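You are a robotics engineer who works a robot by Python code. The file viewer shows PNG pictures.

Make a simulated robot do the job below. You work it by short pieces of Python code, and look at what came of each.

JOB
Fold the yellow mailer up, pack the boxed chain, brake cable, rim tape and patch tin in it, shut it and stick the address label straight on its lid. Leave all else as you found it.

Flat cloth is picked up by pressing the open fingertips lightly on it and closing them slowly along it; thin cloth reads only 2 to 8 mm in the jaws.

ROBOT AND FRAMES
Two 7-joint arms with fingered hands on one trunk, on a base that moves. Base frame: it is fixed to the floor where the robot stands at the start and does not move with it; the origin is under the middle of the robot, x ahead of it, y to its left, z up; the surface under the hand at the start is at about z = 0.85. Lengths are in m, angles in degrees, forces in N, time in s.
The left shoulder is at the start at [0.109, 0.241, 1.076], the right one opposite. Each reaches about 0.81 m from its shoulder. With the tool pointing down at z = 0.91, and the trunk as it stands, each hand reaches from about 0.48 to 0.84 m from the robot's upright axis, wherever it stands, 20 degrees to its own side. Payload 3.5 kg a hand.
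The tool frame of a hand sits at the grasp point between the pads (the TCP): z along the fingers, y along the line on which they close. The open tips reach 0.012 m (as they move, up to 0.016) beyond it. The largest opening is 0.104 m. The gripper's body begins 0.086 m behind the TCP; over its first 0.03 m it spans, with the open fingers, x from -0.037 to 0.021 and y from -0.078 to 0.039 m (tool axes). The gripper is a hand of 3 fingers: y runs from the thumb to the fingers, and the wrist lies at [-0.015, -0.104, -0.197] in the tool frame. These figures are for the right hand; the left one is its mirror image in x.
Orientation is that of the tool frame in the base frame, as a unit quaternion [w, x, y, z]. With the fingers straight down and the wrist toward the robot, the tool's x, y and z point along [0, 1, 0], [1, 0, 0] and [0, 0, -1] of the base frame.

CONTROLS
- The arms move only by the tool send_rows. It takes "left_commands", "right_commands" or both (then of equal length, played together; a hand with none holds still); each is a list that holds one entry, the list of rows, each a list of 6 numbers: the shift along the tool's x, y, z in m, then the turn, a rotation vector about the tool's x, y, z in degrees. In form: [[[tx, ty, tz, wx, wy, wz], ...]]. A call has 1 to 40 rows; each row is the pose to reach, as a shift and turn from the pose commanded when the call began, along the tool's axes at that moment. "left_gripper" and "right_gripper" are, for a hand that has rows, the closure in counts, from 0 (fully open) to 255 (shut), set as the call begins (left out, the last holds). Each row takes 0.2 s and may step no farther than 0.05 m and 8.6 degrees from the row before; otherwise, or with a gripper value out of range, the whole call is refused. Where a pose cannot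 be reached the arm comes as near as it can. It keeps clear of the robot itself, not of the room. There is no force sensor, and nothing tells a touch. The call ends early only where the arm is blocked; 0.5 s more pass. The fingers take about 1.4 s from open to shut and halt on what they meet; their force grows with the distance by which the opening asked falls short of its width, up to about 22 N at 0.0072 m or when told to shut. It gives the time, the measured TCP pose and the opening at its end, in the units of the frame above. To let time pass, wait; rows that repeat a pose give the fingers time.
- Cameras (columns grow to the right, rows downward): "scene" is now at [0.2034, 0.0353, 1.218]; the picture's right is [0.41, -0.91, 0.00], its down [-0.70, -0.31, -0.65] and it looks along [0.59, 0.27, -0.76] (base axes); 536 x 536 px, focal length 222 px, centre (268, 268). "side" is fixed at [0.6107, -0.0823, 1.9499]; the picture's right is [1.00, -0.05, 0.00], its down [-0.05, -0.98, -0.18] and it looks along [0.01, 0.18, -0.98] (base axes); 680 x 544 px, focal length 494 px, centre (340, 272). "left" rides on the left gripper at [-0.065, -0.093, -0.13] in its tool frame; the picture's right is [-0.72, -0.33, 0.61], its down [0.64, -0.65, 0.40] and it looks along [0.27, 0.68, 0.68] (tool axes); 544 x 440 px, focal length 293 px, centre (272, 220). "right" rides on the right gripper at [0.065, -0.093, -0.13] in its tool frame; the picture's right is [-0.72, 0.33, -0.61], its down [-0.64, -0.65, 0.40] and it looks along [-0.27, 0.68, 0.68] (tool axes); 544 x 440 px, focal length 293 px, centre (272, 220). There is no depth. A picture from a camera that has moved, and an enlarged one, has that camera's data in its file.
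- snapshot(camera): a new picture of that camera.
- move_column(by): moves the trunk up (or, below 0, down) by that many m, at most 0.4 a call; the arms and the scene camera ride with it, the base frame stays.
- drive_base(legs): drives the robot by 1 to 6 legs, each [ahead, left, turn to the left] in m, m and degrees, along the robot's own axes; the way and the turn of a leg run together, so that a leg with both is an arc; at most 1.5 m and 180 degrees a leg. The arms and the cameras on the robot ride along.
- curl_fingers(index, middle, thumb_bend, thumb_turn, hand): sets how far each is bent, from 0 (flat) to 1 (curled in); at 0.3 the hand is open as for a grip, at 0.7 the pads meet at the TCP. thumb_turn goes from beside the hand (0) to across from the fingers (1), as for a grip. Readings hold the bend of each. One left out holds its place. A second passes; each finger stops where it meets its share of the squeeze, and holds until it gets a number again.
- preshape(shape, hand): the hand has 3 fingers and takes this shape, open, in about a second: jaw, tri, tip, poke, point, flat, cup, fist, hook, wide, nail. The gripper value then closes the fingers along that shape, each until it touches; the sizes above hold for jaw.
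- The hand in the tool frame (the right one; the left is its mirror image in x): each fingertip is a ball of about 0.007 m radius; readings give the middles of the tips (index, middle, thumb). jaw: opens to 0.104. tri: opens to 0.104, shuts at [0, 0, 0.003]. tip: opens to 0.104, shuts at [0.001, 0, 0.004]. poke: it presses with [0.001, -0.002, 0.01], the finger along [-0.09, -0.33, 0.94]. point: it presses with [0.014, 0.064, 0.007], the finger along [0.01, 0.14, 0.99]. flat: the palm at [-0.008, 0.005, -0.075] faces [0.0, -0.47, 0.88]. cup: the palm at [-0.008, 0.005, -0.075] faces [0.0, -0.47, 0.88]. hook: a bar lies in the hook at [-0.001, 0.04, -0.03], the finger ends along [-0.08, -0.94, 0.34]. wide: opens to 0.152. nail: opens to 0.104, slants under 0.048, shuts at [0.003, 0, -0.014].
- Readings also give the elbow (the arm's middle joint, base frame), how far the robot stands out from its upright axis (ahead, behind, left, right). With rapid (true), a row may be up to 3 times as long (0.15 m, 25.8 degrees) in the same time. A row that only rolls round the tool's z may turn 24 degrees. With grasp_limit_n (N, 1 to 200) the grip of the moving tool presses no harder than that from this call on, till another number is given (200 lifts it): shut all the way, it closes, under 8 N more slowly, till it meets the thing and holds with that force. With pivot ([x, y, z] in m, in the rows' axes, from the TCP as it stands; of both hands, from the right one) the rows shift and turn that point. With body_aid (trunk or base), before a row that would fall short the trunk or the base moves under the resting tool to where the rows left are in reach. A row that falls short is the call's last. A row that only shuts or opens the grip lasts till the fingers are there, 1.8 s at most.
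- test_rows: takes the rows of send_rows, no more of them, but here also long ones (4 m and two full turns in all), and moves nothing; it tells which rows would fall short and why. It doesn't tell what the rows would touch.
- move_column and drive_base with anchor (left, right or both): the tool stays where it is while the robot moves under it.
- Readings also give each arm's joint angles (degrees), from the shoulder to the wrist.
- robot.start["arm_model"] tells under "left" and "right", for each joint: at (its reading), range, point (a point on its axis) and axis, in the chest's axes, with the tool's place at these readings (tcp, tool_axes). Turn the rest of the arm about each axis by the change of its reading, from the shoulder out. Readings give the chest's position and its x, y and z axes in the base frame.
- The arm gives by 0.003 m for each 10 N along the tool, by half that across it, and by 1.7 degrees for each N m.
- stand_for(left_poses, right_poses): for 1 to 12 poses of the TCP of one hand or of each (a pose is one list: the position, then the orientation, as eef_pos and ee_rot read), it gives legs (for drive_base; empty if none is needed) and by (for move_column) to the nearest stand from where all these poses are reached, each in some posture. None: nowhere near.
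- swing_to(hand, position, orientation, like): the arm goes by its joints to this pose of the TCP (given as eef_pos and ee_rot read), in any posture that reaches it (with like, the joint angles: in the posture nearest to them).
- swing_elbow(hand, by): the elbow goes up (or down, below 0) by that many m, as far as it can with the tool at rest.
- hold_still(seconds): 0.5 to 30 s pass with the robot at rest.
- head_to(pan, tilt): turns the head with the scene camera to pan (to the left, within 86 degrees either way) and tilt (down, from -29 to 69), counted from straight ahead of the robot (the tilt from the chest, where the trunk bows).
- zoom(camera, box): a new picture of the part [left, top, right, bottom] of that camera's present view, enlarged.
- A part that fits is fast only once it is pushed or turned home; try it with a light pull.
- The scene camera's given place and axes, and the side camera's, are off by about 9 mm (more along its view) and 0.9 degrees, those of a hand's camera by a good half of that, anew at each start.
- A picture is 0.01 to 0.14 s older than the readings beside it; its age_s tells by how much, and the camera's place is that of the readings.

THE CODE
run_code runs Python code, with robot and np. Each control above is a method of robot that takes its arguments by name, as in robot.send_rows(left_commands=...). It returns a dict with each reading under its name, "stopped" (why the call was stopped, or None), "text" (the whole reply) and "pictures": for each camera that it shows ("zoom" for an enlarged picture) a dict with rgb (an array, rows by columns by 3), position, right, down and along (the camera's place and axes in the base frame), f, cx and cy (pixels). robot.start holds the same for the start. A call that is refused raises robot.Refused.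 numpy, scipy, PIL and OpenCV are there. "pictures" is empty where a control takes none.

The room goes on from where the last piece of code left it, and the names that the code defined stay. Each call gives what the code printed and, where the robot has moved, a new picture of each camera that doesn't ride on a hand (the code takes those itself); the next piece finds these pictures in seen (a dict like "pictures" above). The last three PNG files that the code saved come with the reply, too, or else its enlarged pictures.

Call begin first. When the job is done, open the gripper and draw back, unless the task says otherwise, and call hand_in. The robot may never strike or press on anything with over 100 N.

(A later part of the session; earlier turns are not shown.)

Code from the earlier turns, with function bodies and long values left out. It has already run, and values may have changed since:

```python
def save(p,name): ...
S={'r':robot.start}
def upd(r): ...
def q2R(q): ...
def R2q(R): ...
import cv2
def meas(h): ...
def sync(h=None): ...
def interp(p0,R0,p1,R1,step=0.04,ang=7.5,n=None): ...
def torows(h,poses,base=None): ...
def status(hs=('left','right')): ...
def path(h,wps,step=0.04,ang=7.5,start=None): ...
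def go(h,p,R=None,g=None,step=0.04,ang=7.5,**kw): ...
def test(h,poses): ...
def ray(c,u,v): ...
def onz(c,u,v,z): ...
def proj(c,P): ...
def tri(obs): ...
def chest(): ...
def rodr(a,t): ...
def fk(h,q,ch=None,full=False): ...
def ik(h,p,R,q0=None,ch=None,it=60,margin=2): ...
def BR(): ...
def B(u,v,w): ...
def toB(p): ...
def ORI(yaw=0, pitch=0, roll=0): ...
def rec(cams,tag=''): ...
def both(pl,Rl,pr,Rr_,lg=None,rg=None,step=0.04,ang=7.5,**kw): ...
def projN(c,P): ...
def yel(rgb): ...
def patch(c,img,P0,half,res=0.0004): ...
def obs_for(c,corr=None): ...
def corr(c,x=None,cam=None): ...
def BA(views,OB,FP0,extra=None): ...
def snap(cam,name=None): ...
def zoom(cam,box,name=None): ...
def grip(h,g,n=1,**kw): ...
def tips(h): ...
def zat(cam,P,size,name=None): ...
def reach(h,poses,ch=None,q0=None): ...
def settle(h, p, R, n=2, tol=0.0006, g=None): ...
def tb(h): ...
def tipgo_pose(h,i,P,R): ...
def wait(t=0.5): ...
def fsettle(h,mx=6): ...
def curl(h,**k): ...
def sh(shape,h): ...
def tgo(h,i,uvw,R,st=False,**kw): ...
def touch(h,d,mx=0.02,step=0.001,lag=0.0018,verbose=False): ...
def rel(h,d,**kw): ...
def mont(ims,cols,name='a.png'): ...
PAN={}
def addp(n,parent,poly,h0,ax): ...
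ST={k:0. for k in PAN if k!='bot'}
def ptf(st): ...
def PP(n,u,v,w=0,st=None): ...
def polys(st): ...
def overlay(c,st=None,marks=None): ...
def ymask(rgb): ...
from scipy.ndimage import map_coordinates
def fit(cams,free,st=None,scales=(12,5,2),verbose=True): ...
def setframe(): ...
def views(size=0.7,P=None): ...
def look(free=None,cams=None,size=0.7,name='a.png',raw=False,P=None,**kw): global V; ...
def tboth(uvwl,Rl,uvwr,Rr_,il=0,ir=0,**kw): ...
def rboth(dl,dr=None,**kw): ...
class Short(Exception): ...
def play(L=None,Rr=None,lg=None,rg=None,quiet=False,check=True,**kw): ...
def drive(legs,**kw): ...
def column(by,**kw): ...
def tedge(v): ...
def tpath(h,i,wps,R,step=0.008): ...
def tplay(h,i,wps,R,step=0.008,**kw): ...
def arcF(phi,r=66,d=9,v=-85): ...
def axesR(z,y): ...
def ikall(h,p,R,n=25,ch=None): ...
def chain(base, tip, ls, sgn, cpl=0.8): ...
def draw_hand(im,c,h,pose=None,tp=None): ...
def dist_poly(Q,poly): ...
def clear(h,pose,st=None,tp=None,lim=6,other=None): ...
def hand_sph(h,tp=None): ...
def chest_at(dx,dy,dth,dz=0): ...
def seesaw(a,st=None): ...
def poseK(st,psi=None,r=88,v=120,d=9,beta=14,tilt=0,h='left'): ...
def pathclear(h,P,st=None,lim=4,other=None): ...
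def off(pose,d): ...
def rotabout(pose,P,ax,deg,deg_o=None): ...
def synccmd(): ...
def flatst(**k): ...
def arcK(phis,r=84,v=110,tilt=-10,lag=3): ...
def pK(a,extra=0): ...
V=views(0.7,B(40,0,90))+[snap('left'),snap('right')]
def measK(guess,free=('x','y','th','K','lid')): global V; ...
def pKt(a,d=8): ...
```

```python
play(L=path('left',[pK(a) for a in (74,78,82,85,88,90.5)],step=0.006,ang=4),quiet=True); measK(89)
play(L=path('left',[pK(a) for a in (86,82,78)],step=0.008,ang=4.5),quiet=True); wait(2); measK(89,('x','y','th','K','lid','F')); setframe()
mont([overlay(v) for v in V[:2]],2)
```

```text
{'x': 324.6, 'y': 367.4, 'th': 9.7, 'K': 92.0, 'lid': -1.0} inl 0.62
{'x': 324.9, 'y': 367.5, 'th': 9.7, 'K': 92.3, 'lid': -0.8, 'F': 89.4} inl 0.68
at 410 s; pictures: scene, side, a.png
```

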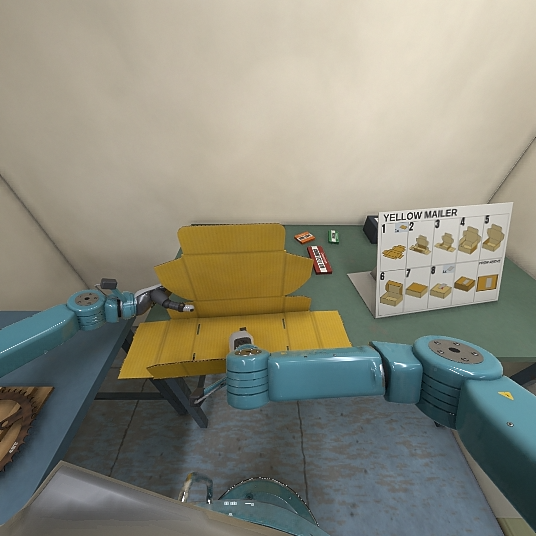

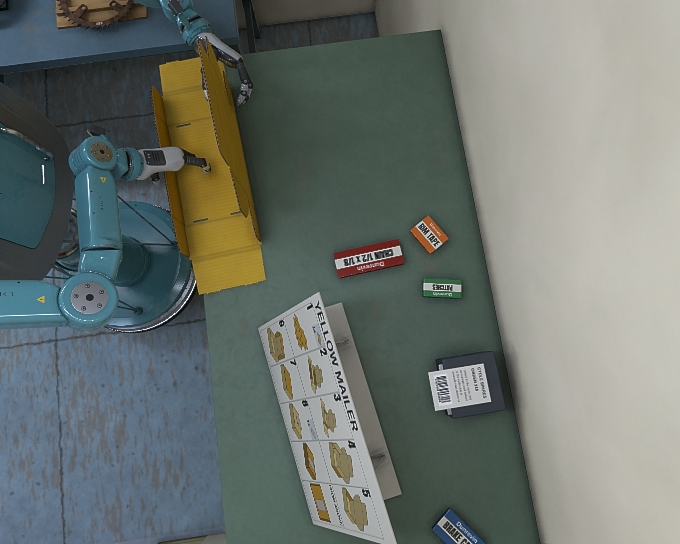

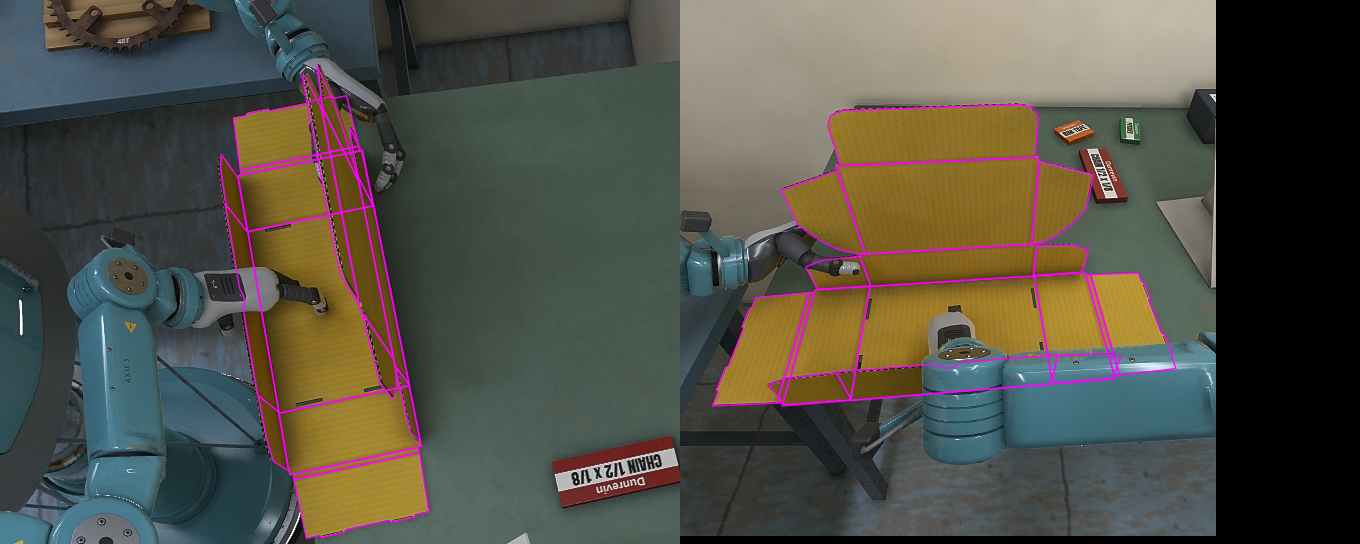

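```python
play(L=path('left',[pKt(a) for a in (99,96,93,91,89.5)],step=0.005,ang=4),quiet=True)
play(L=path('left',[pKt(93),pKt(100)],step=0.008,ang=4.5),quiet=True)
rel('left',(0,110,10),step=0.02)
measK(89,('x','y','th','K','lid','F')); setframe()
def pEar(h,ear,a,yaw=0,beta=16,rad=57,hw=40,d=9,i='f',st=None):
    s=1 if ear[-1]=='L' else -1; fb=1 if ear[1]=='K' else -1
    s2=dict(st or ST); s2[ear]=a
    P=PP(ear,fb*(83+hw),s*(122.5+rad),-d,s2)
    y_=np.radians(yaw); b=np.radians(beta)
    R=axesR((np.sin(y_)*np.cos(b),-s*np.cos(y_)*np.cos(b),-np.sin(b)),(np.cos(y_),s*np.sin(y_),0))
    T=np.array(S['r'][h+'_fingertips']); t=(T[0]+T[1])/2 if i=='f' else T[i]
    return tipgo_pose(h,t,P,R),s2
for a in (0,30,60,90,120):
    ps,s2=pEar('left','eKL',a,yaw=0); print(a,clear('left',ps,s2,lim=6,other=meas('right')),reach('left',[ps]))
mont([overlay(v) for v in V[:2]],2)
```

```text
L p=[0.3806 0.6023 0.9446] err=[0.  0.3 0.1]mm 0.2deg gap=0.0506 J=[-11.0, 41.1, 15.5, 88.3, 139.0, -42.2, -27.3]
{'x': 324.8, 'y': 367.3, 'th': 9.7, 'K': 89.1, 'lid': -0.8, 'F': 89.5} inl 0.67
0 {'idx3-eKL': 0.5, 'mid3-eKL': -1.1} (np.float64(0.0), array([-14.,  46.,   5.,  92., 135., -36., -17.]), array([-305.,  425.,  175.]))
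30 {'idx3-eKL': -1.0, 'mid3-eKL': 0.4} (np.float64(0.0), array([-21.,  44.,   9.,  98., 135., -34., -18.]), array([-332.,  429.,  179.]))
60 {'idx3-eKL': -2.3, 'mid3-eKL': 1.7} (np.float64(0.0), array([-25.,  43.,   9., 104., 134., -30., -19.]), array([-351.,  430.,  181.]))
90 {'idx3-eKL': -3.0, 'mid3-eKL': 2.4} (np.float64(0.2), array([-26.,  43.,   5., 108., 132., -25., -18.]), array([-355.,  428.,  179.]))
120 {'idx2-eKL': 1.9, 'idx3-eKL': -3.0, 'mid2-eKL': 3.6, 'mid3-eKL': 2.4} (np.float64(0.0), array([-22.,  44.,  -1., 110., 129., -19., -15.]), array([-340.,  426.,  175.]))
at 416 s; pictures: scene, side, a.png
```

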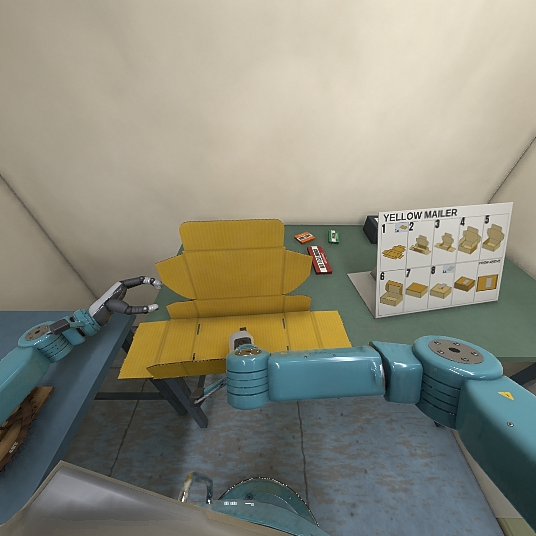

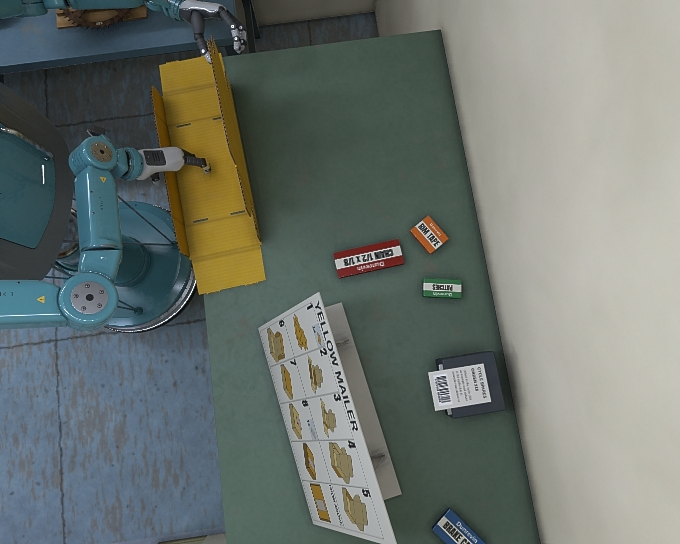

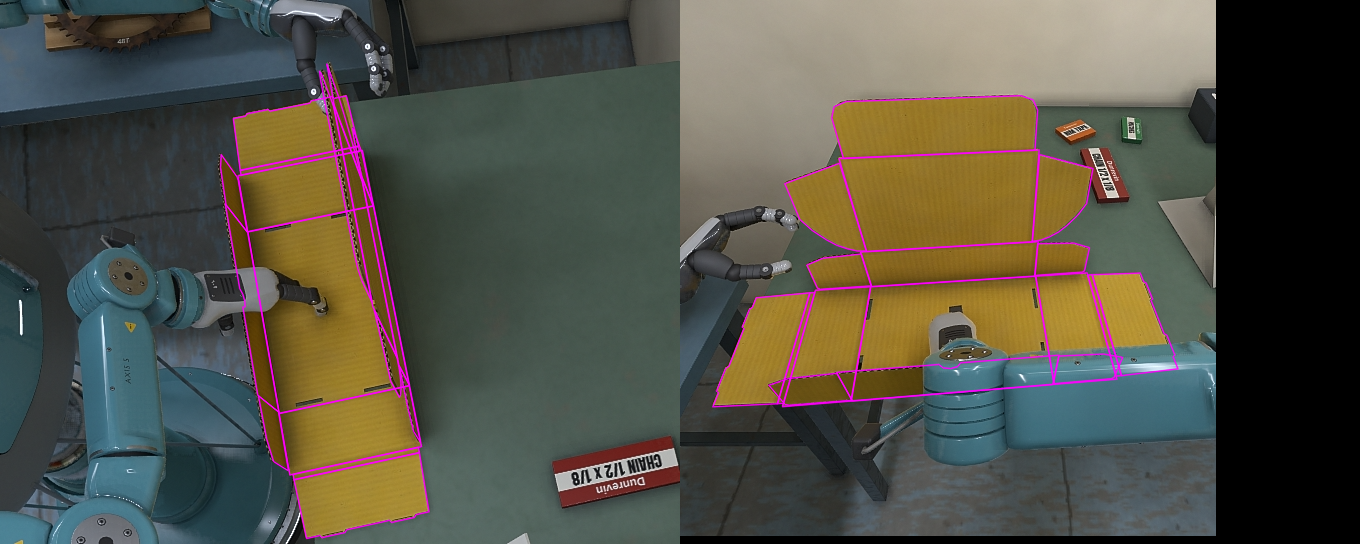

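```python
r=upd(robot.swing_elbow(hand='left',by=0.06)); print(r['left_elbow'],r['left_joint angles'],r['stopped']); status(['left'])
def earpath(h,ear,angs,**k):
    return [pEar(h,ear,a,d=9+3.5*np.sin(np.radians(min(90,max(a,0)))),**k)[0] for a in angs]
P=earpath('left','eKL',[-8]+list(range(0,117,6))+[117],beta=19)
play(L=path('left',[off(P[0],(0,45,0))]+P[:1],step=0.015,ang=4))
play(L=path('left',P[1:],step=0.008,ang=4)); print(S['r']['left_elbow'])
def measA(guess,free=(),size=0.55,P=None,cams=('left','right'),show=None,**kw):
    global V
    ST.update(guess); V=views(size,P if P is not None else B(0,0,50))+[snap(c) for c in cams]; ST.update(fit(V,list(guess)+list(free),**kw))
    if show: mont([overlay(v) for v in V],2,show)
measA({'eKL':117},('x','y','th','K'),show='b.png'); wait(8)
play(L=path('left',earpath('left','eKL',range(112,63,-6),beta=19),step=0.008,ang=4),quiet=True)
rel('left',(0,50,0),step=0.02)
measA({'eKL':88},('x','y','th','K'),show='a.png')
```

```text
[-0.0356, 0.7543, 1.0455] [-13.8, 51.3, 6.0, 88.4, 161.7, -36.6, -42.6] None
 L p=[0.3808 0.6018 0.9447] err=[ 0.2 -0.2  0.2]mm 0.2deg gap=0.0506 J=[-13.8, 51.3, 6.0, 88.4, 161.7, -36.6, -42.6]
 L p=[0.3615 0.5567 0.8962] err=[0.2 0.  0.8]mm 0.2deg gap=0.0506 J=[-13.4, 50.3, 1.7, 93.5, 137.4, -31.1, -17.9]
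 L p=[0.301  0.4768 0.8972] err=[0.1 1.4 0.6]mm 0.2deg gap=0.0514 J=[-24.5, 48.9, -2.0, 112.6, 132.2, -14.8, -17.1]
[-0.0738, 0.7472, 1.0429]
{'eKL': 111.9, 'x': 324.8, 'y': 367.8, 'th': 9.6, 'K': 92.4} inl 0.67
 L p=[0.2922 0.5761 0.8935] err=[-0.1  0.7 -0.2]mm 0.2deg gap=0.0515 J=[-31.0, 46.1, 15.4, 100.7, 139.0, -35.6, -22.8]
{'eKL': 104.0, 'x': 325.6, 'y': 367.4, 'th': 9.7, 'K': 89.1} inl 0.63
at 435 s; pictures: scene, side, b.png, a.png
```

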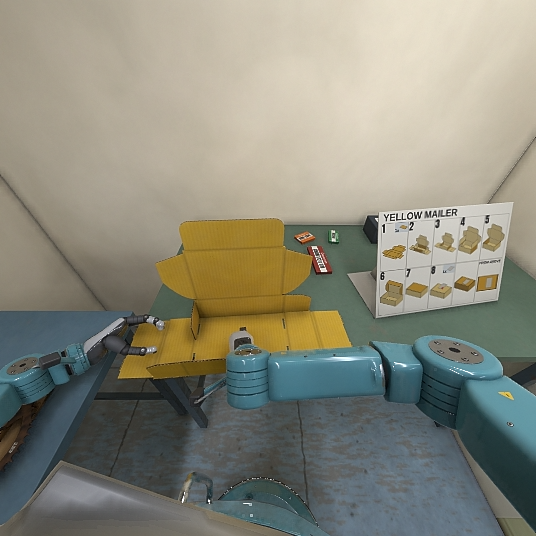

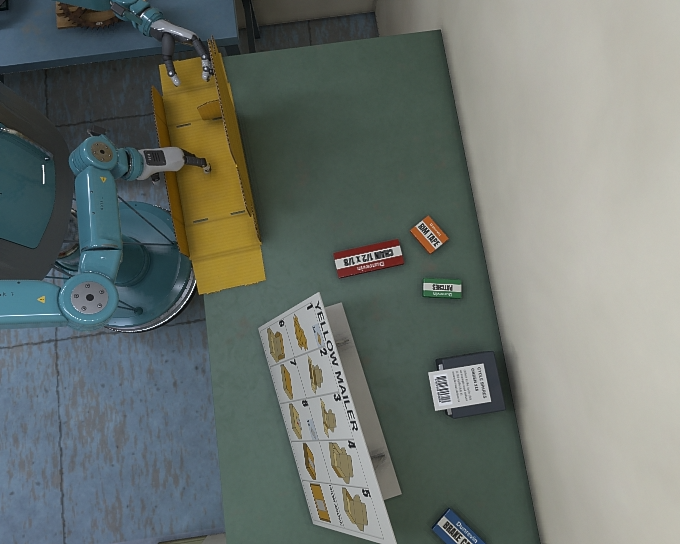

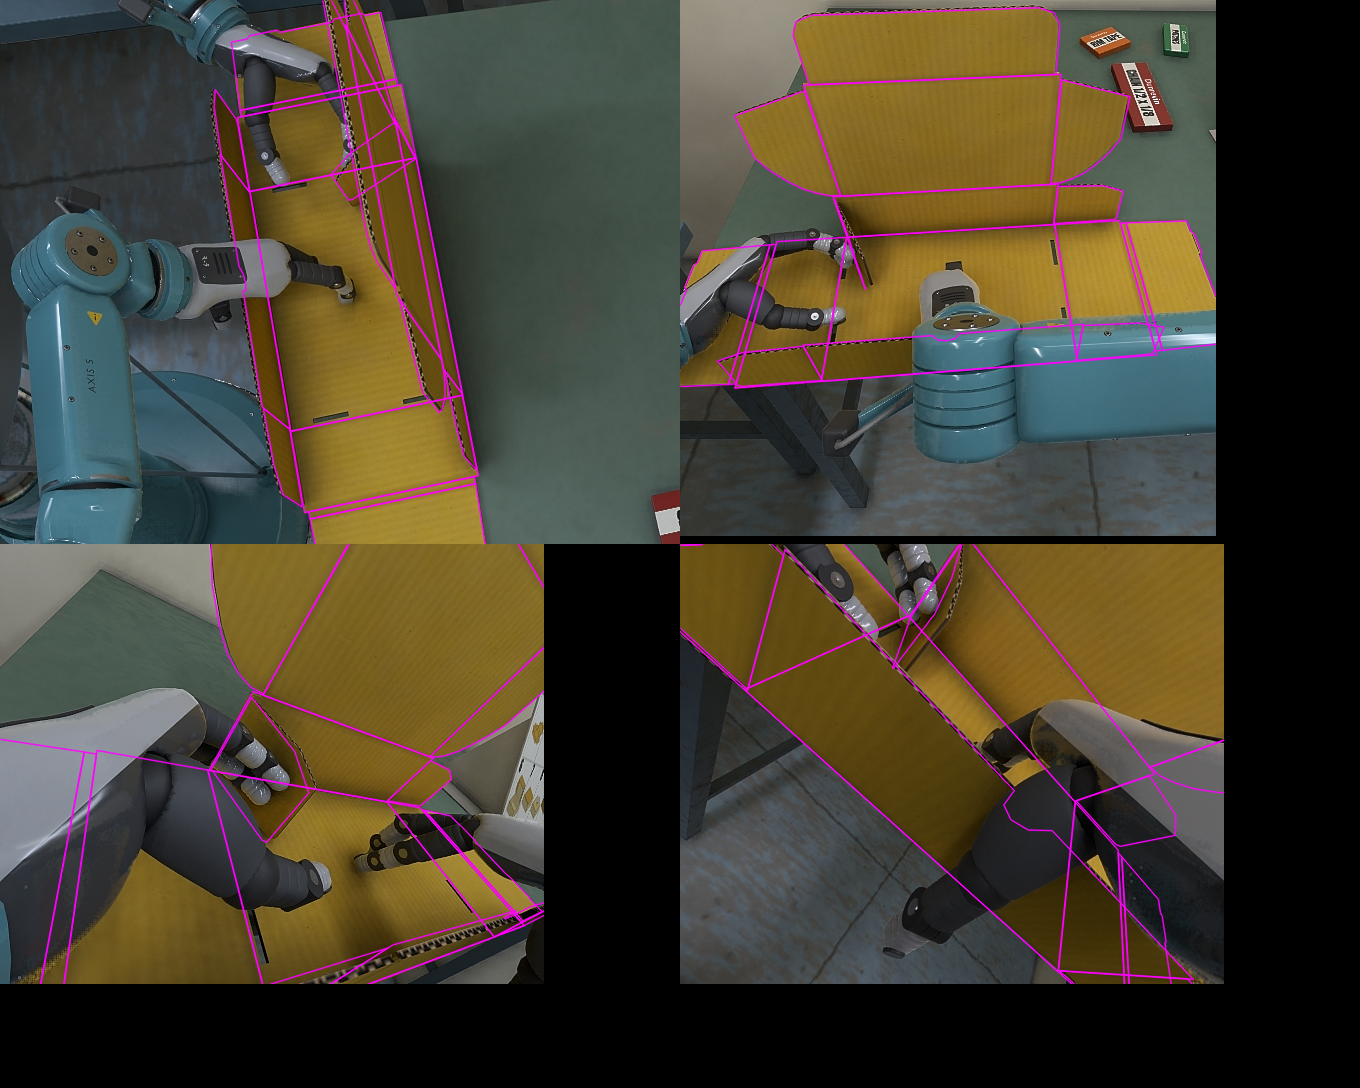

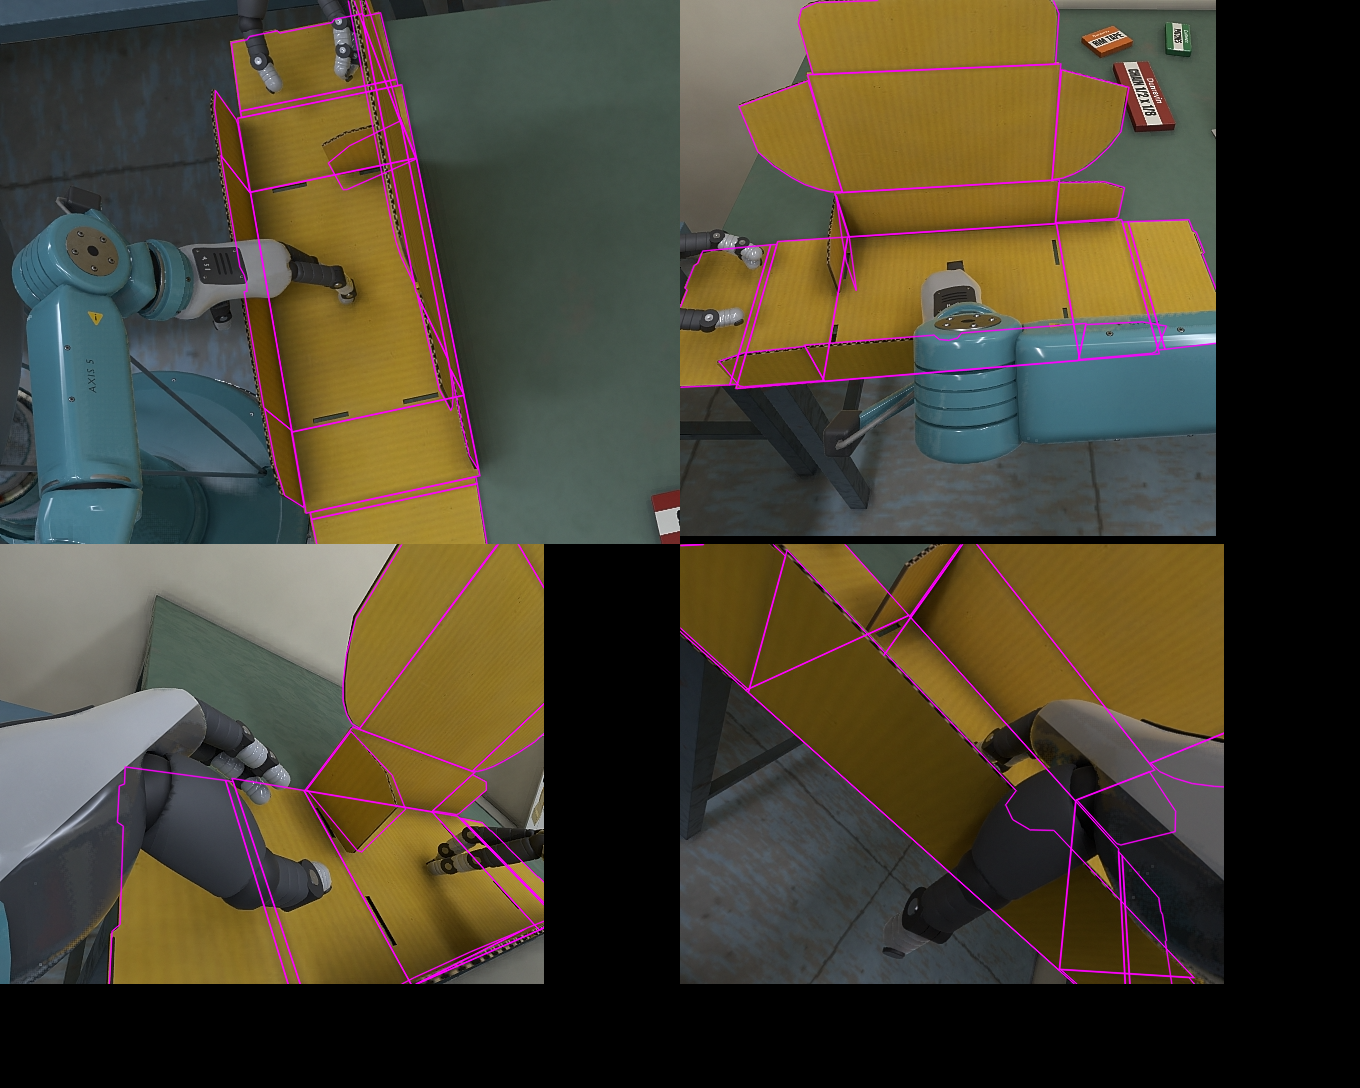

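```python
def edgemap(c):
    g=c['rgb'][...,0].astype(np.float32); k=max(5,int(0.006*c['f']/np.linalg.norm(np.array(c['position'])-B(0,0,50)))|1)
    bh=cv2.morphologyEx(g,cv2.MORPH_BLACKHAT,cv2.getStructuringElement(cv2.MORPH_ELLIPSE,(k,k)))/(cv2.blur(g,(k,k))+20)
    return cv2.GaussianBlur(np.clip(bh,0,0.6),(0,0),max(1,k/6))
def scan(key,lo,hi,panel=None,cams=None,edges=None,setit=True,step=0.5):
    panel=panel or key; cams=cams or V; Q=PAN[panel]['poly']; loc=[]
    for i,(a,b) in enumerate(zip(Q,np.roll(Q,-1,0))):
        hp=PAN[panel]; dh=lambda x: np.linalg.norm(np.cross(x-hp['h0'],hp['ax']))
        if (edges is not None and i not in edges) or (dh(a)<3 and dh(b)<3): continue
        k=max(1,int(np.linalg.norm(b-a)/2)); loc+=[a+(b-a)*(j+.5)/k for j in range(k)]
    loc=np.array(loc)-[0,0,1.0]; E=[edgemap(c) for c in cams]; A=np.arange(lo,hi,step); sc=np.zeros((len(A),len(cams)))
    for i,a in enumerate(A):
        R,t=ptf(dict(ST,**{key:a}))[panel]; Wd=(loc@R.T+t)/1000
        for j,(c,e) in enumerate(zip(cams,E)):
            uv,w=projN(c,Wd); sc[i,j]=(map_coordinates(e,[uv[:,1]-.5,uv[:,0]-.5],order=1,mode='constant')*(w>0.02)).mean()
    best=float(A[sc.sum(1).argmax()]); print(key,'=',best,'per cam',[(float(A[sc[:,j].argmax()]),round(float(sc[:,j].max()),2)) for j in range(len(cams))])
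    if setit: ST[key]=best
    return best
setframe(); scan('eKL',60,120)
for yw in (0,15,30):
  for a in (0,60,90,118):
    ps,s2=pEar('left','eFL',a,yaw=yw,i=2,beta=19); print(yw,a,clear('left',ps,s2,lim=5,other=meas('right')),np.round(toB(ps[0]+ps[1]@[0.015,-0.104,-0.197])))
```

```text
eKL = 91.5 per cam [(90.5, 0.12), (91.5, 0.21), (93.5, 0.13), (91.5, 0.19)]
0 0 {'th3-eFL': -0.3} [-162.  374.   94.]
0 60 {'th3-eFL': -0.3} [-108.  353.   94.]
0 90 {'th3-eFL': -0.3, 'idx3-eKL': -2.5} [-96. 326.  94.]
0 118 {'th3-eFL': -0.3, 'idx1-eKL': 1.5, 'idx2-eKL': -8.5, 'idx3-eKL': 1.1, 'mid2-eKL': -8.9, 'mid3-eKL': -3.8} [-99. 298.  94.]
15 0 {'th3-eFL': -0.3} [-210.  349.   94.]
15 60 {'th3-eFL': -0.3} [-156.  328.   94.]
15 90 {'th3-eFL': -0.3} [-144.  301.   94.]
15 118 {'th2-eFL': 4.7, 'th3-eFL': -0.3, 'idx2-eKL': 0.9, 'idx3-eKL': -8.3, 'mid3-eKL': -5.4} [-147.  273.   94.]
30 0 {'th3-eFL': -0.3} [-250.  313.   94.]
30 60 {'th3-eFL': -0.3} [-196.  292.   94.]
30 90 {'th3-eFL': -0.3} [-184.  265.   94.]
30 118 {'th2-eFL': -0.6, 'th3-eFL': -0.6, 'idx3-eKL': 3.6} [-186.  237.   94.]
at 435 s; pictures: none, as the robot has not moved
```

```python
rel('left',(0,0,25),quiet=True); grip('left',50,2); fsettle('left')
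def earpathT(h,ear,angs,yaw=28,**k): return [pEar(h,ear,a,d=9.5,i=2,yaw=yaw,beta=19,**k) for a in angs]
PS=earpathT('left','eFL',[-8]+list(range(0,115,6))+[116])
res={}
for ps,s2 in PS:
    for k,v in clear('left',ps,s2,lim=4,other=meas('right')).items(): res[k]=min(res.get(k,99),v)
print(res)
P=[p_ for p_,_ in PS]
A=path('left',[off(P[0],(0,50,75)),off(P[0],(0,50,10)),P[0]],step=0.015,ang=4); print(pathclear('left',A,lim=5),test('left',A)[:100])
```

```text
{'th3-eFL': 0.2}
{} every row is in reach
left fingertips at the last pose, as now bent (base frame): [[0.276, 0.583, 0.
at 437 s; pictures: scene, side
```

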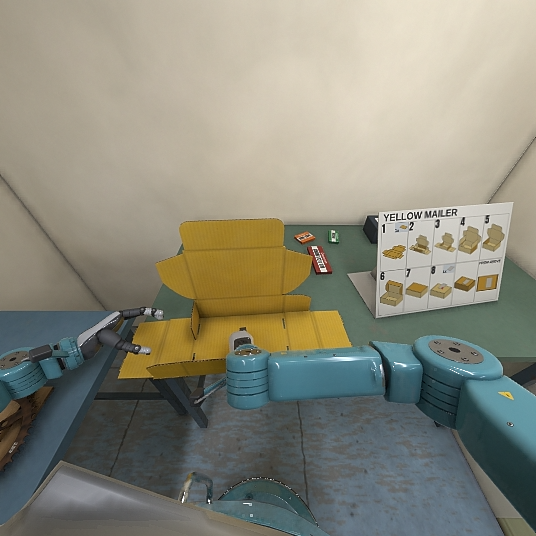

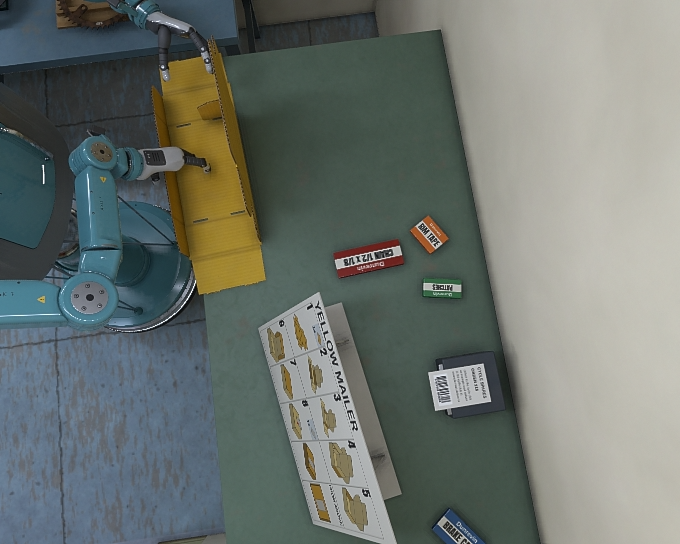

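```python
play(L=A); print(S['r']['left_elbow'])
play(L=path('left',P[1:],step=0.008,ang=4)); print(S['r']['left_elbow'])
V=views(0.55,B(0,0,50))+[snap('left'),snap('right')]; scan('eFL',90,130); wait(8)
play(L=path('left',[p_ for p_,_ in earpathT('left','eFL',range(110,63,-6))],step=0.008,ang=4),quiet=True)
rel('left',(0,40,30),step=0.02)
V=views(0.55,B(0,0,50))+[snap('left'),snap('right')]; ST.update(fit(V,['x','y','th','K'])); setframe(); scan('F',80,100); scan('eFL',60,120); scan('eKL',60,120)
mont([overlay(v) for v in V],2)
```

```text
L p=[0.2344 0.5588 0.8934] err=[ 0.3  0.4 -0.1]mm 0.3deg gap=0.0863 J=[-48.4, 20.4, 18.8, 124.3, 124.4, -9.2, -20.2]
[-0.2251, 0.6533, 1.0453]
 L p=[0.3183 0.5009 0.8956] err=[0.4 0.8 1.5]mm 0.4deg gap=0.0869 J=[-29.4, 40.6, -5.4, 122.3, 131.6, 18.1, -20.1]
[-0.1152, 0.7223, 1.0269]
eFL = 118.5 per cam [(118.5, 0.21), (118.0, 0.14), (120.0, 0.14), (114.5, 0.09)]
 L p=[0.2972 0.5831 0.9241] err=[-0.1 -0.7  0.6]mm 0.3deg gap=0.0839 J=[-44.6, 40.6, 17.1, 122.8, 130.4, 3.3, -11.0]
{'x': 325.5, 'y': 367.2, 'th': 9.8, 'K': 89.0} inl 0.65
F = 88.0 per cam [(87.0, 0.16), (88.0, 0.09), (80.0, 0.0), (89.0, 0.13)]
eFL = 94.5 per cam [(91.0, 0.17), (91.0, 0.14), (81.0, 0.07), (94.5, 0.12)]
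eKL = 92.0 per cam [(90.5, 0.12), (91.5, 0.22), (93.0, 0.24), (91.5, 0.23)]
at 457 s; pictures: scene, side, a.png
```

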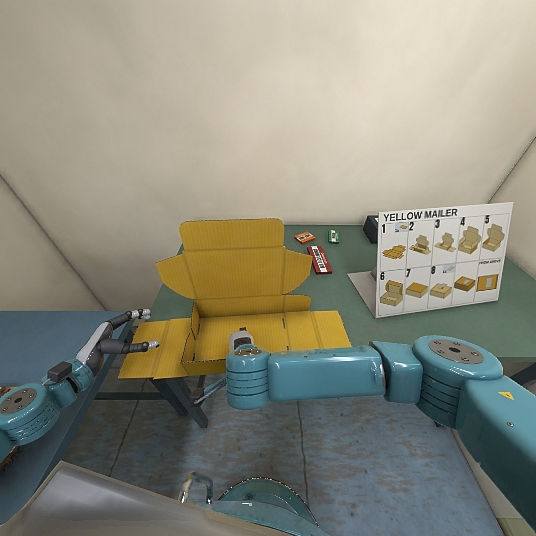

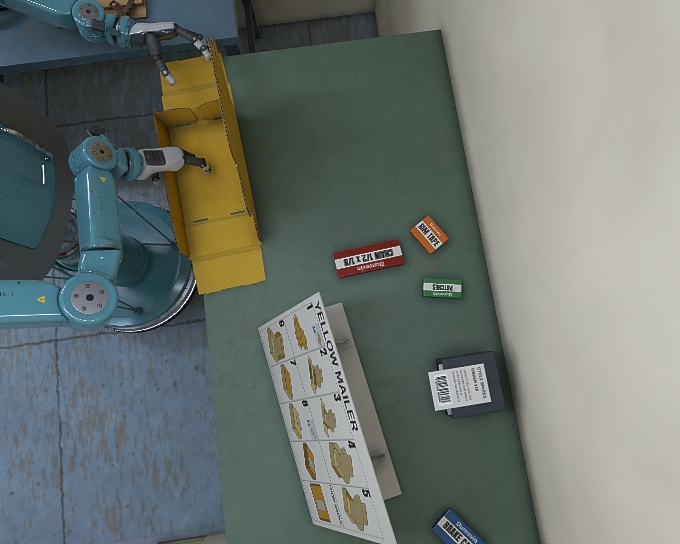

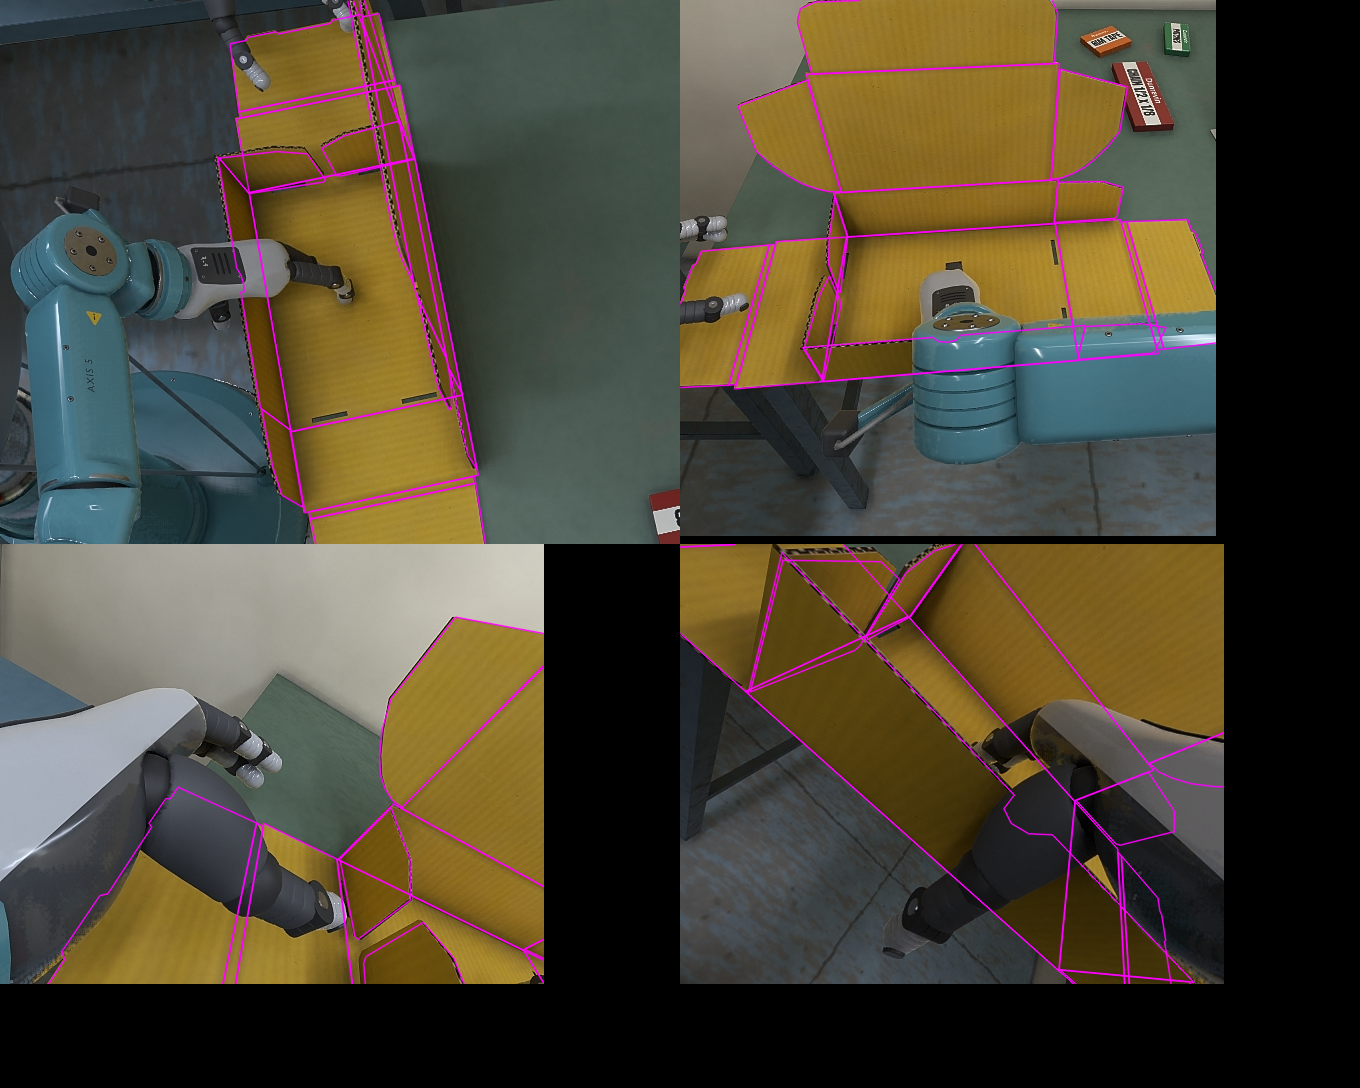

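```python
ST['eFL']=91.5; ST['eKL']=91.5
rel('right',(0,0,25),step=0.008,quiet=True); rel('right',(0,0,110),quiet=True)
rel('left',(-20,0,110),quiet=True)
A=path('left',[(B(-80,200,190),ORI(-5))],step=0.03,ang=7); print(pathclear('left',A,lim=15),test('left',A)[:200])
play(L=A); print(S['r']['left_elbow'])
go('right',B(-110,-200,190),ORI(10))
drive([[-0.02,0,16]])
upd(robot.head_to(pan=0,tilt=45))
print(toB(meas('left')[0]),toB(meas('right')[0]),toB([*S['r']['robot x, y, heading'][:2],0]))
```

```text
{} left hand would fall short: row 1, 2, 3, 4, 5, 6, 7, 8, 9, 10, 11, 12 (row 1: joint 1, 4, 5 at its end (1 is at the shoulder); short by 0.006 m and 7.0 degrees; the last pose is in reach with the trun
Traceback (most recent call last):
  File "code68", line 6, in <module>
    play(L=A); print(S['r']['left_elbow'])
    ~~~~^^^^^
  File "code29", line 15, in play
    if not t.startswith('every row is in reach') : raise Short(t)
                                                   ^^^^^^^^^^^^^^
Short: left hand would fall short: row 1, 2, 3, 4, 5, 6, 7, 8, 9, 10, 11, 12 (row 1: joint 1, 4, 5 at its end (1 is at the shoulder); short by 0.006 m and 7.0 degrees; the last pose is in reach with the trunk moved by 0.2 m; with body_aid the robot looks for a place from which the rows are in reach)
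left fingertips at the last pose, as now bent (base frame): [[0.262, 0.549, 1.037], [0.26, 0.566, 1.037], [0.163, 0.547, 1.038]]
at 461 s; pictures: scene, side
```

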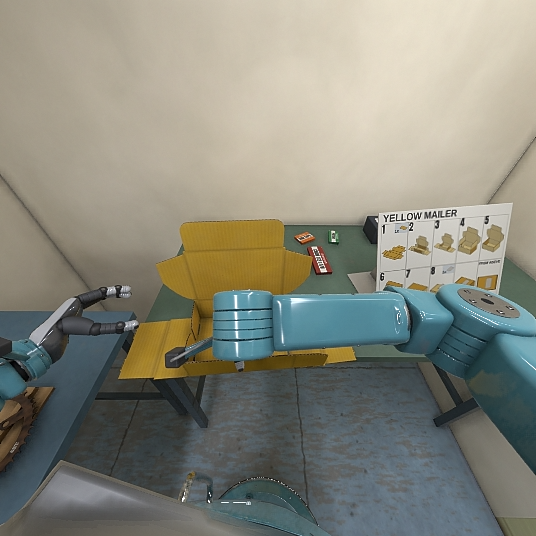

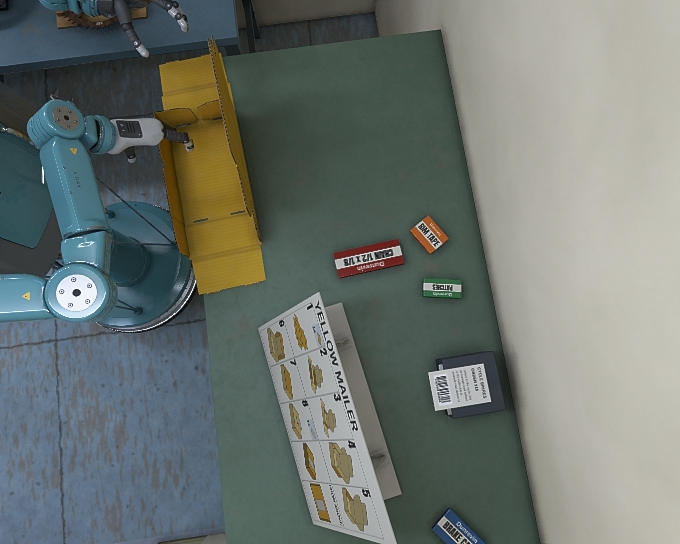

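```python
status()
go('right',B(-100,-170,190),ORI(10))
drive([[-0.03,0,17]],anchor='both'); synccmd(); status(); print(S['r']['left_elbow'])
upd(robot.head_to(pan=0,tilt=45))
print(toB(meas('left')[0]),toB(meas('right')[0]),toB([*S['r']['robot x, y, heading'][:2],0]))
A=path('left',[(B(-60,220,190),ORI(-15))],step=0.03,ang=7); print(pathclear('left',A,lim=15),test('left',A)[:300])
```

```text
L p=[0.2763 0.5807 1.0333] err=[-1.3  0.3 -0.2]mm 0.3deg gap=0.0839 J=[-66.5, 47.1, 40.4, 142.7, 162.8, 12.7, -28.4]
 R p=[0.2569 0.356  0.9911] err=[-0.9  0.9  1.1]mm 0.2deg gap=0.1031 J=[80.8, -2.7, -87.3, 110.0, 39.5, -96.3, 84.5]
 R p=[0.2563 0.1837 1.039 ] err=[ 0.4  1.  -1. ]mm 0.2deg gap=0.1031 J=[84.8, 33.6, -76.8, 135.3, 52.8, -89.2, 69.6]
base [-0.1427, 0.2826, 6.6] None stands [0.509, 0.24, 0.607, 0.526]
left cmd-meas [-0.4 -0.3 -0.8]
right cmd-meas [ 0.2  0.1 -2.5]
 L p=[0.2774 0.5804 1.0356] err=[0.4 0.3 0.8]mm 0.0deg gap=0.0839 J=[-15.7, 76.7, -6.6, 134.4, 162.5, 24.8, -18.1]
 R p=[0.2562 0.1822 1.042 ] err=[-0.2 -0.1  2.5]mm 0.0deg gap=0.1031 J=[83.1, 51.3, -74.0, 143.3, 53.6, -90.7, 74.3]
[-0.1475, 0.8186, 1.1554]
[-10.9504 218.1018 185.6   ] [ -99.5121 -170.698   191.8   ] [-475.6857   -3.7414 -850.    ]
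{} left hand would fall short: row 10, 11, 12 (row 10: joint 2, 5 at its end (1 is at the shoulder); short by 0.004 m and 6.0 degrees; another posture of the arm reaches the last pose; with body_aid the robot looks for a place from which the rows are in reach)
left fingertips at the last pose, as now b
at 467 s; pictures: scene, side
```

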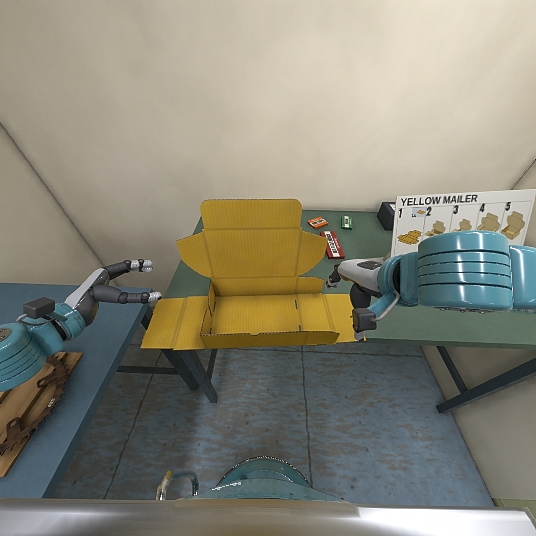

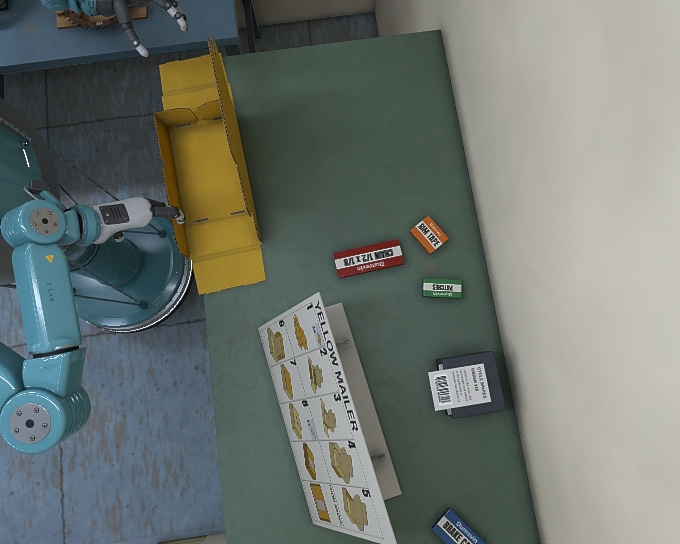

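```python
Rhs=axesR((0,-1,-0.35),(1,0,0))
for wps in ([(B(-30,240,200),Rhs),(B(-40,240,200),ORI(-90)),(B(-60,200,190),ORI(-10))],[(B(-30,240,200),ORI(-90)),(B(-60,200,190),ORI(-10))]):
    A=path('left',wps,step=0.03,ang=7.5); t=test('left',A[:40]); print(len(A),pathclear('left',A,lim=15),t[:250])
    if t.startswith('every') and not pathclear('left',A,lim=15):
        play(L=A); break
print(S['r']['left_elbow'])
```

```text
30 {} every row is in reach
left fingertips at the last pose, as now bent (base frame): [[0.282, 0.548, 1.036], [0.282, 0.565, 1.036], [0.183, 0.555, 1.037]]
 L p=[0.2325 0.5557 1.0408] err=[0.2 1.6 0.8]mm 0.3deg gap=0.0839 J=[51.7, 58.2, -37.4, 141.5, 52.4, -95.7, 56.2]
[-0.0058, 0.7903, 1.1259]
at 473 s; pictures: scene, side
```

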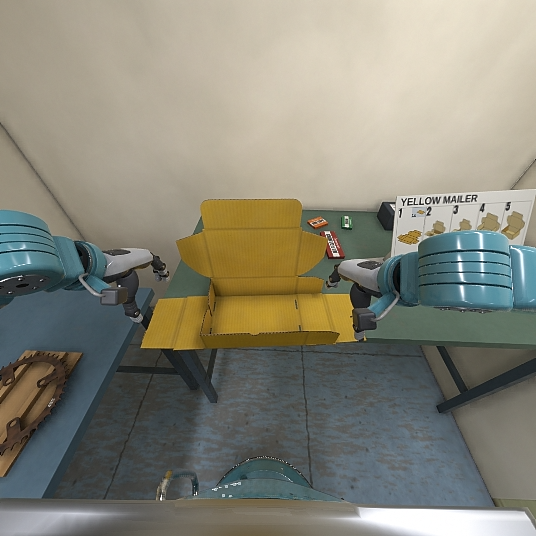

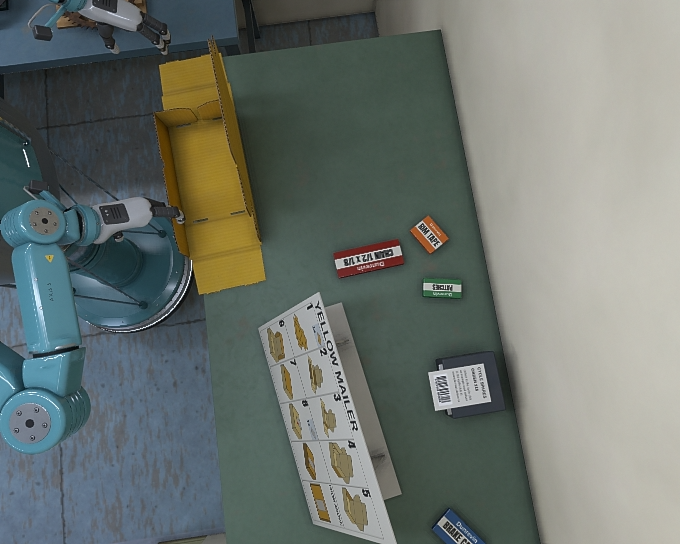

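```python
bTL,bBL,bBR=np.array([576.4,30.2,1110.1]),np.array([432.4,-9.1,854.2]),np.array([534.2,-419.,853.4])
e1=(bBR-bBL)/np.linalg.norm(bBR-bBL); e2=(bTL-bBL); e2-=e1*(e2@e1); Hb=np.linalg.norm(e2); e2/=Hb; RB=np.array([e1,e2,np.cross(e1,e2)]).T
BPOLY=np.array([[0,0,0],[np.linalg.norm(bBR-bBL),0,0],[np.linalg.norm(bBR-bBL),Hb,0],[0,Hb,0]])
def dboard(Wmm): return dist_poly((np.atleast_2d(Wmm)-bBL)@RB,BPOLY)-3
def armclear(h,poses,q0=None):
    q=q0; m=1e9; zmin=1e9
    for p,R in poses:
        q,ep,er,P=ik(h,p,R,q); n,Ps,r=hand_sph(h)
        pts_=np.array([P[3]+(P[5]-P[3])*t for t in np.linspace(0,1,7)]+[P[1]+(P[3]-P[1])*t for t in (0.5,0.75)])*1000
        m=min(m,(dboard(pts_)-52).min(),(dboard((Ps@R.T+p)*1000)-r*1000).min()); zmin=min(zmin,pts_[:,2].min()-52-850)
    return 'board',round(m),'arm over table',round(zmin)
r=upd(robot.swing_elbow(hand='left',by=0.08)); print(r['left_elbow'])
grip('left',0,2); grip('right',130,2); fsettle('left'); fsettle('right')
RhsR=axesR((0,1,-0.35),(1,0,0))
A=path('right',[(B(-40,-240,200),ORI(90)),(B(-30,-250,180),RhsR)],step=0.03); print(pathclear('right',A,lim=15),armclear('right',A),test('right',A)[:100]); play(Rr=A)
A=path('left',[(B(-66,0,135),ORI(-5)),(B(-66,0,30),ORI(-5))],step=0.03); print(pathclear('left',A,lim=8,other=meas('right')))
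play(L=A); go('left',B(-66,0,16),step=0.005); go('left',B(-66,0,6),step=0.003)
PR=earpath('right','eKR',[-8]+list(range(0,115,6))+[114.5],beta=19)
A=path('right',[off(PR[0],(-10,-50,70)),off(PR[0],(0,-45,0)),PR[0]],step=0.015,ang=4); print(pathclear('right',A,lim=5),armclear('right',A+PR),test('right',A)[:100])
```

```text
[-0.0071, 0.8116, 1.2039]
{} ('board', 128, 'arm over table', 179) every row is in reach
right fingertips at the last pose, as now bent (base frame): [[0.369, 0.127, 1
 R p=[0.3394 0.1157 1.0306] err=[ 0.9 -0.1  0.6]mm 0.3deg gap=0.0508 J=[37.6, 76.3, -51.8, 108.4, 156.6, -23.8, -12.4]
{}
 L p=[0.2602 0.3577 0.88  ] err=[-0.3  1.7  0. ]mm 0.3deg gap=0.1038 J=[69.7, 21.6, -94.7, 117.4, 24.8, -92.4, 94.8]
 L p=[0.2606 0.3558 0.8662] err=[ 0.1 -0.2  0.2]mm 0.2deg gap=0.1038 J=[69.0, 21.2, -96.4, 115.7, 23.4, -90.6, 95.6]
 L p=[0.2618 0.357  0.8619] err=[1.3 1.  5.9]mm 1.5deg gap=0.1028 J=[68.1, 21.1, -97.2, 115.5, 20.6, -90.6, 96.4]
{} ('board', 32, 'arm over table', 43) every row is in reach
right fingertips at the last pose, as now bent (base frame): [[0.454, 0.212, 0
at 489 s; pictures: scene, side
```

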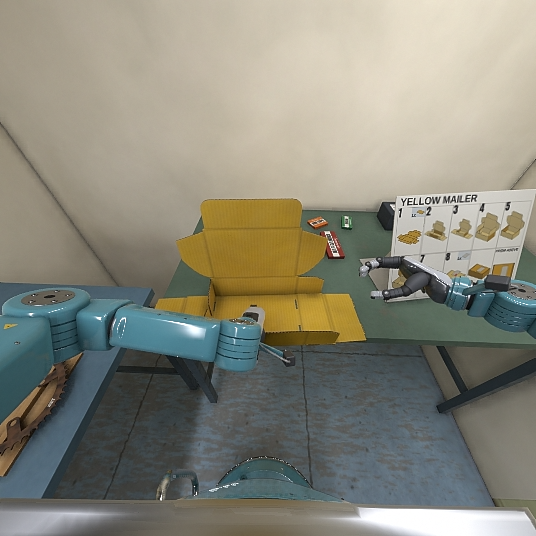

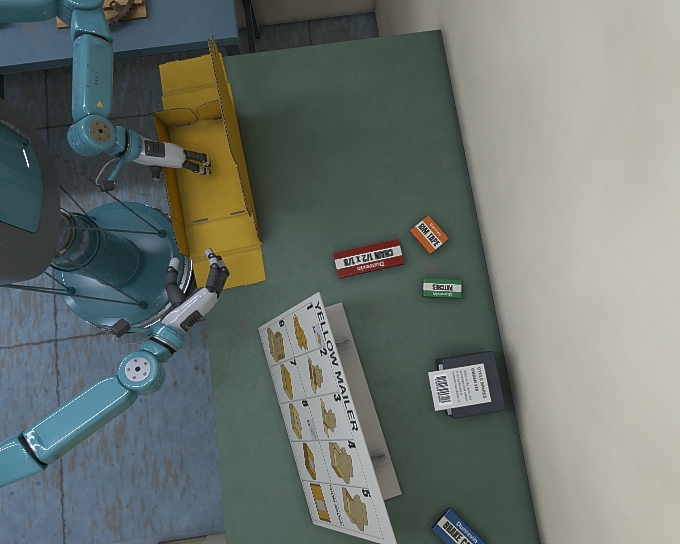

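```python
A=path('right',[off(PR[0],(-20,-42,70)),off(PR[0],(0,-35,5)),PR[0]],step=0.015,ang=4); print(pathclear('right',A,lim=4),armclear('right',A+PR))
play(Rr=A)
play(Rr=path('right',PR[1:],step=0.008,ang=4))
def allv(size=0.55,P=None):
    global V
    V=views(size,P if P is not None else B(0,0,50))+[snap('left'),snap('right')]; return V
allv(); scan('eKR',90,130); wait(8)
play(Rr=path('right',earpath('right','eKR',range(110,63,-6),beta=19),step=0.008,ang=4),quiet=True)
rel('right',(0,-50,25),step=0.02)
allv(); ST.update(fit(V,['x','y','th','K'])); setframe(); scan('eKR',60,120)
grip('right',50,2); fsettle('right')
PS=earpathT('right','eFR',[-8]+list(range(0,109,6))+[113]); res={}
for ps,s2 in PS:
    for k,v in clear('right',ps,s2,lim=4,other=meas('left')).items(): res[k]=min(res.get(k,99),v)
P=[p_ for p_,_ in PS]; A=path('right',[off(P[0],(0,-50,60)),off(P[0],(0,-50,10)),P[0]],step=0.015,ang=4); print(res,pathclear('right',A,lim=5),test('right',A)[:100],armclear('right',A+P))
mont([overlay(v) for v in V],2)
```

```text
{} ('board', 39, 'arm over table', 43)
 R p=[0.4236 0.2005 0.8964] err=[ 0.4 -0.4  1. ]mm 0.1deg gap=0.0508 J=[39.0, 39.7, -48.9, 71.1, 136.7, -32.8, -15.5]
 R p=[0.3397 0.2549 0.8961] err=[ 0.8  0.1 -0.7]mm 0.1deg gap=0.0507 J=[32.6, 45.9, -57.2, 94.9, 132.4, -12.7, -9.2]
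eKR = 115.5 per cam [(115.5, 0.15), (116.0, 0.19), (115.5, 0.2), (117.5, 0.08)]
 R p=[0.3639 0.1628 0.9219] err=[ 1.1 -0.4  0.3]mm 0.1deg gap=0.0506 J=[28.3, 53.6, -44.7, 91.0, 139.7, -27.4, -13.6]
{'x': 325.5, 'y': 367.9, 'th': 9.6, 'K': 88.4} inl 0.55
eKR = 88.5 per cam [(90.0, 0.15), (89.0, 0.17), (88.0, 0.16), (89.5, 0.09)]
{'th3-eFR': 0.2} {} every row is in reach
right fingertips at the last pose, as now bent (base frame): [[0.349, 0.147, 0 ('board', 97, 'arm over table', 40)
at 512 s; pictures: scene, side, a.png
```

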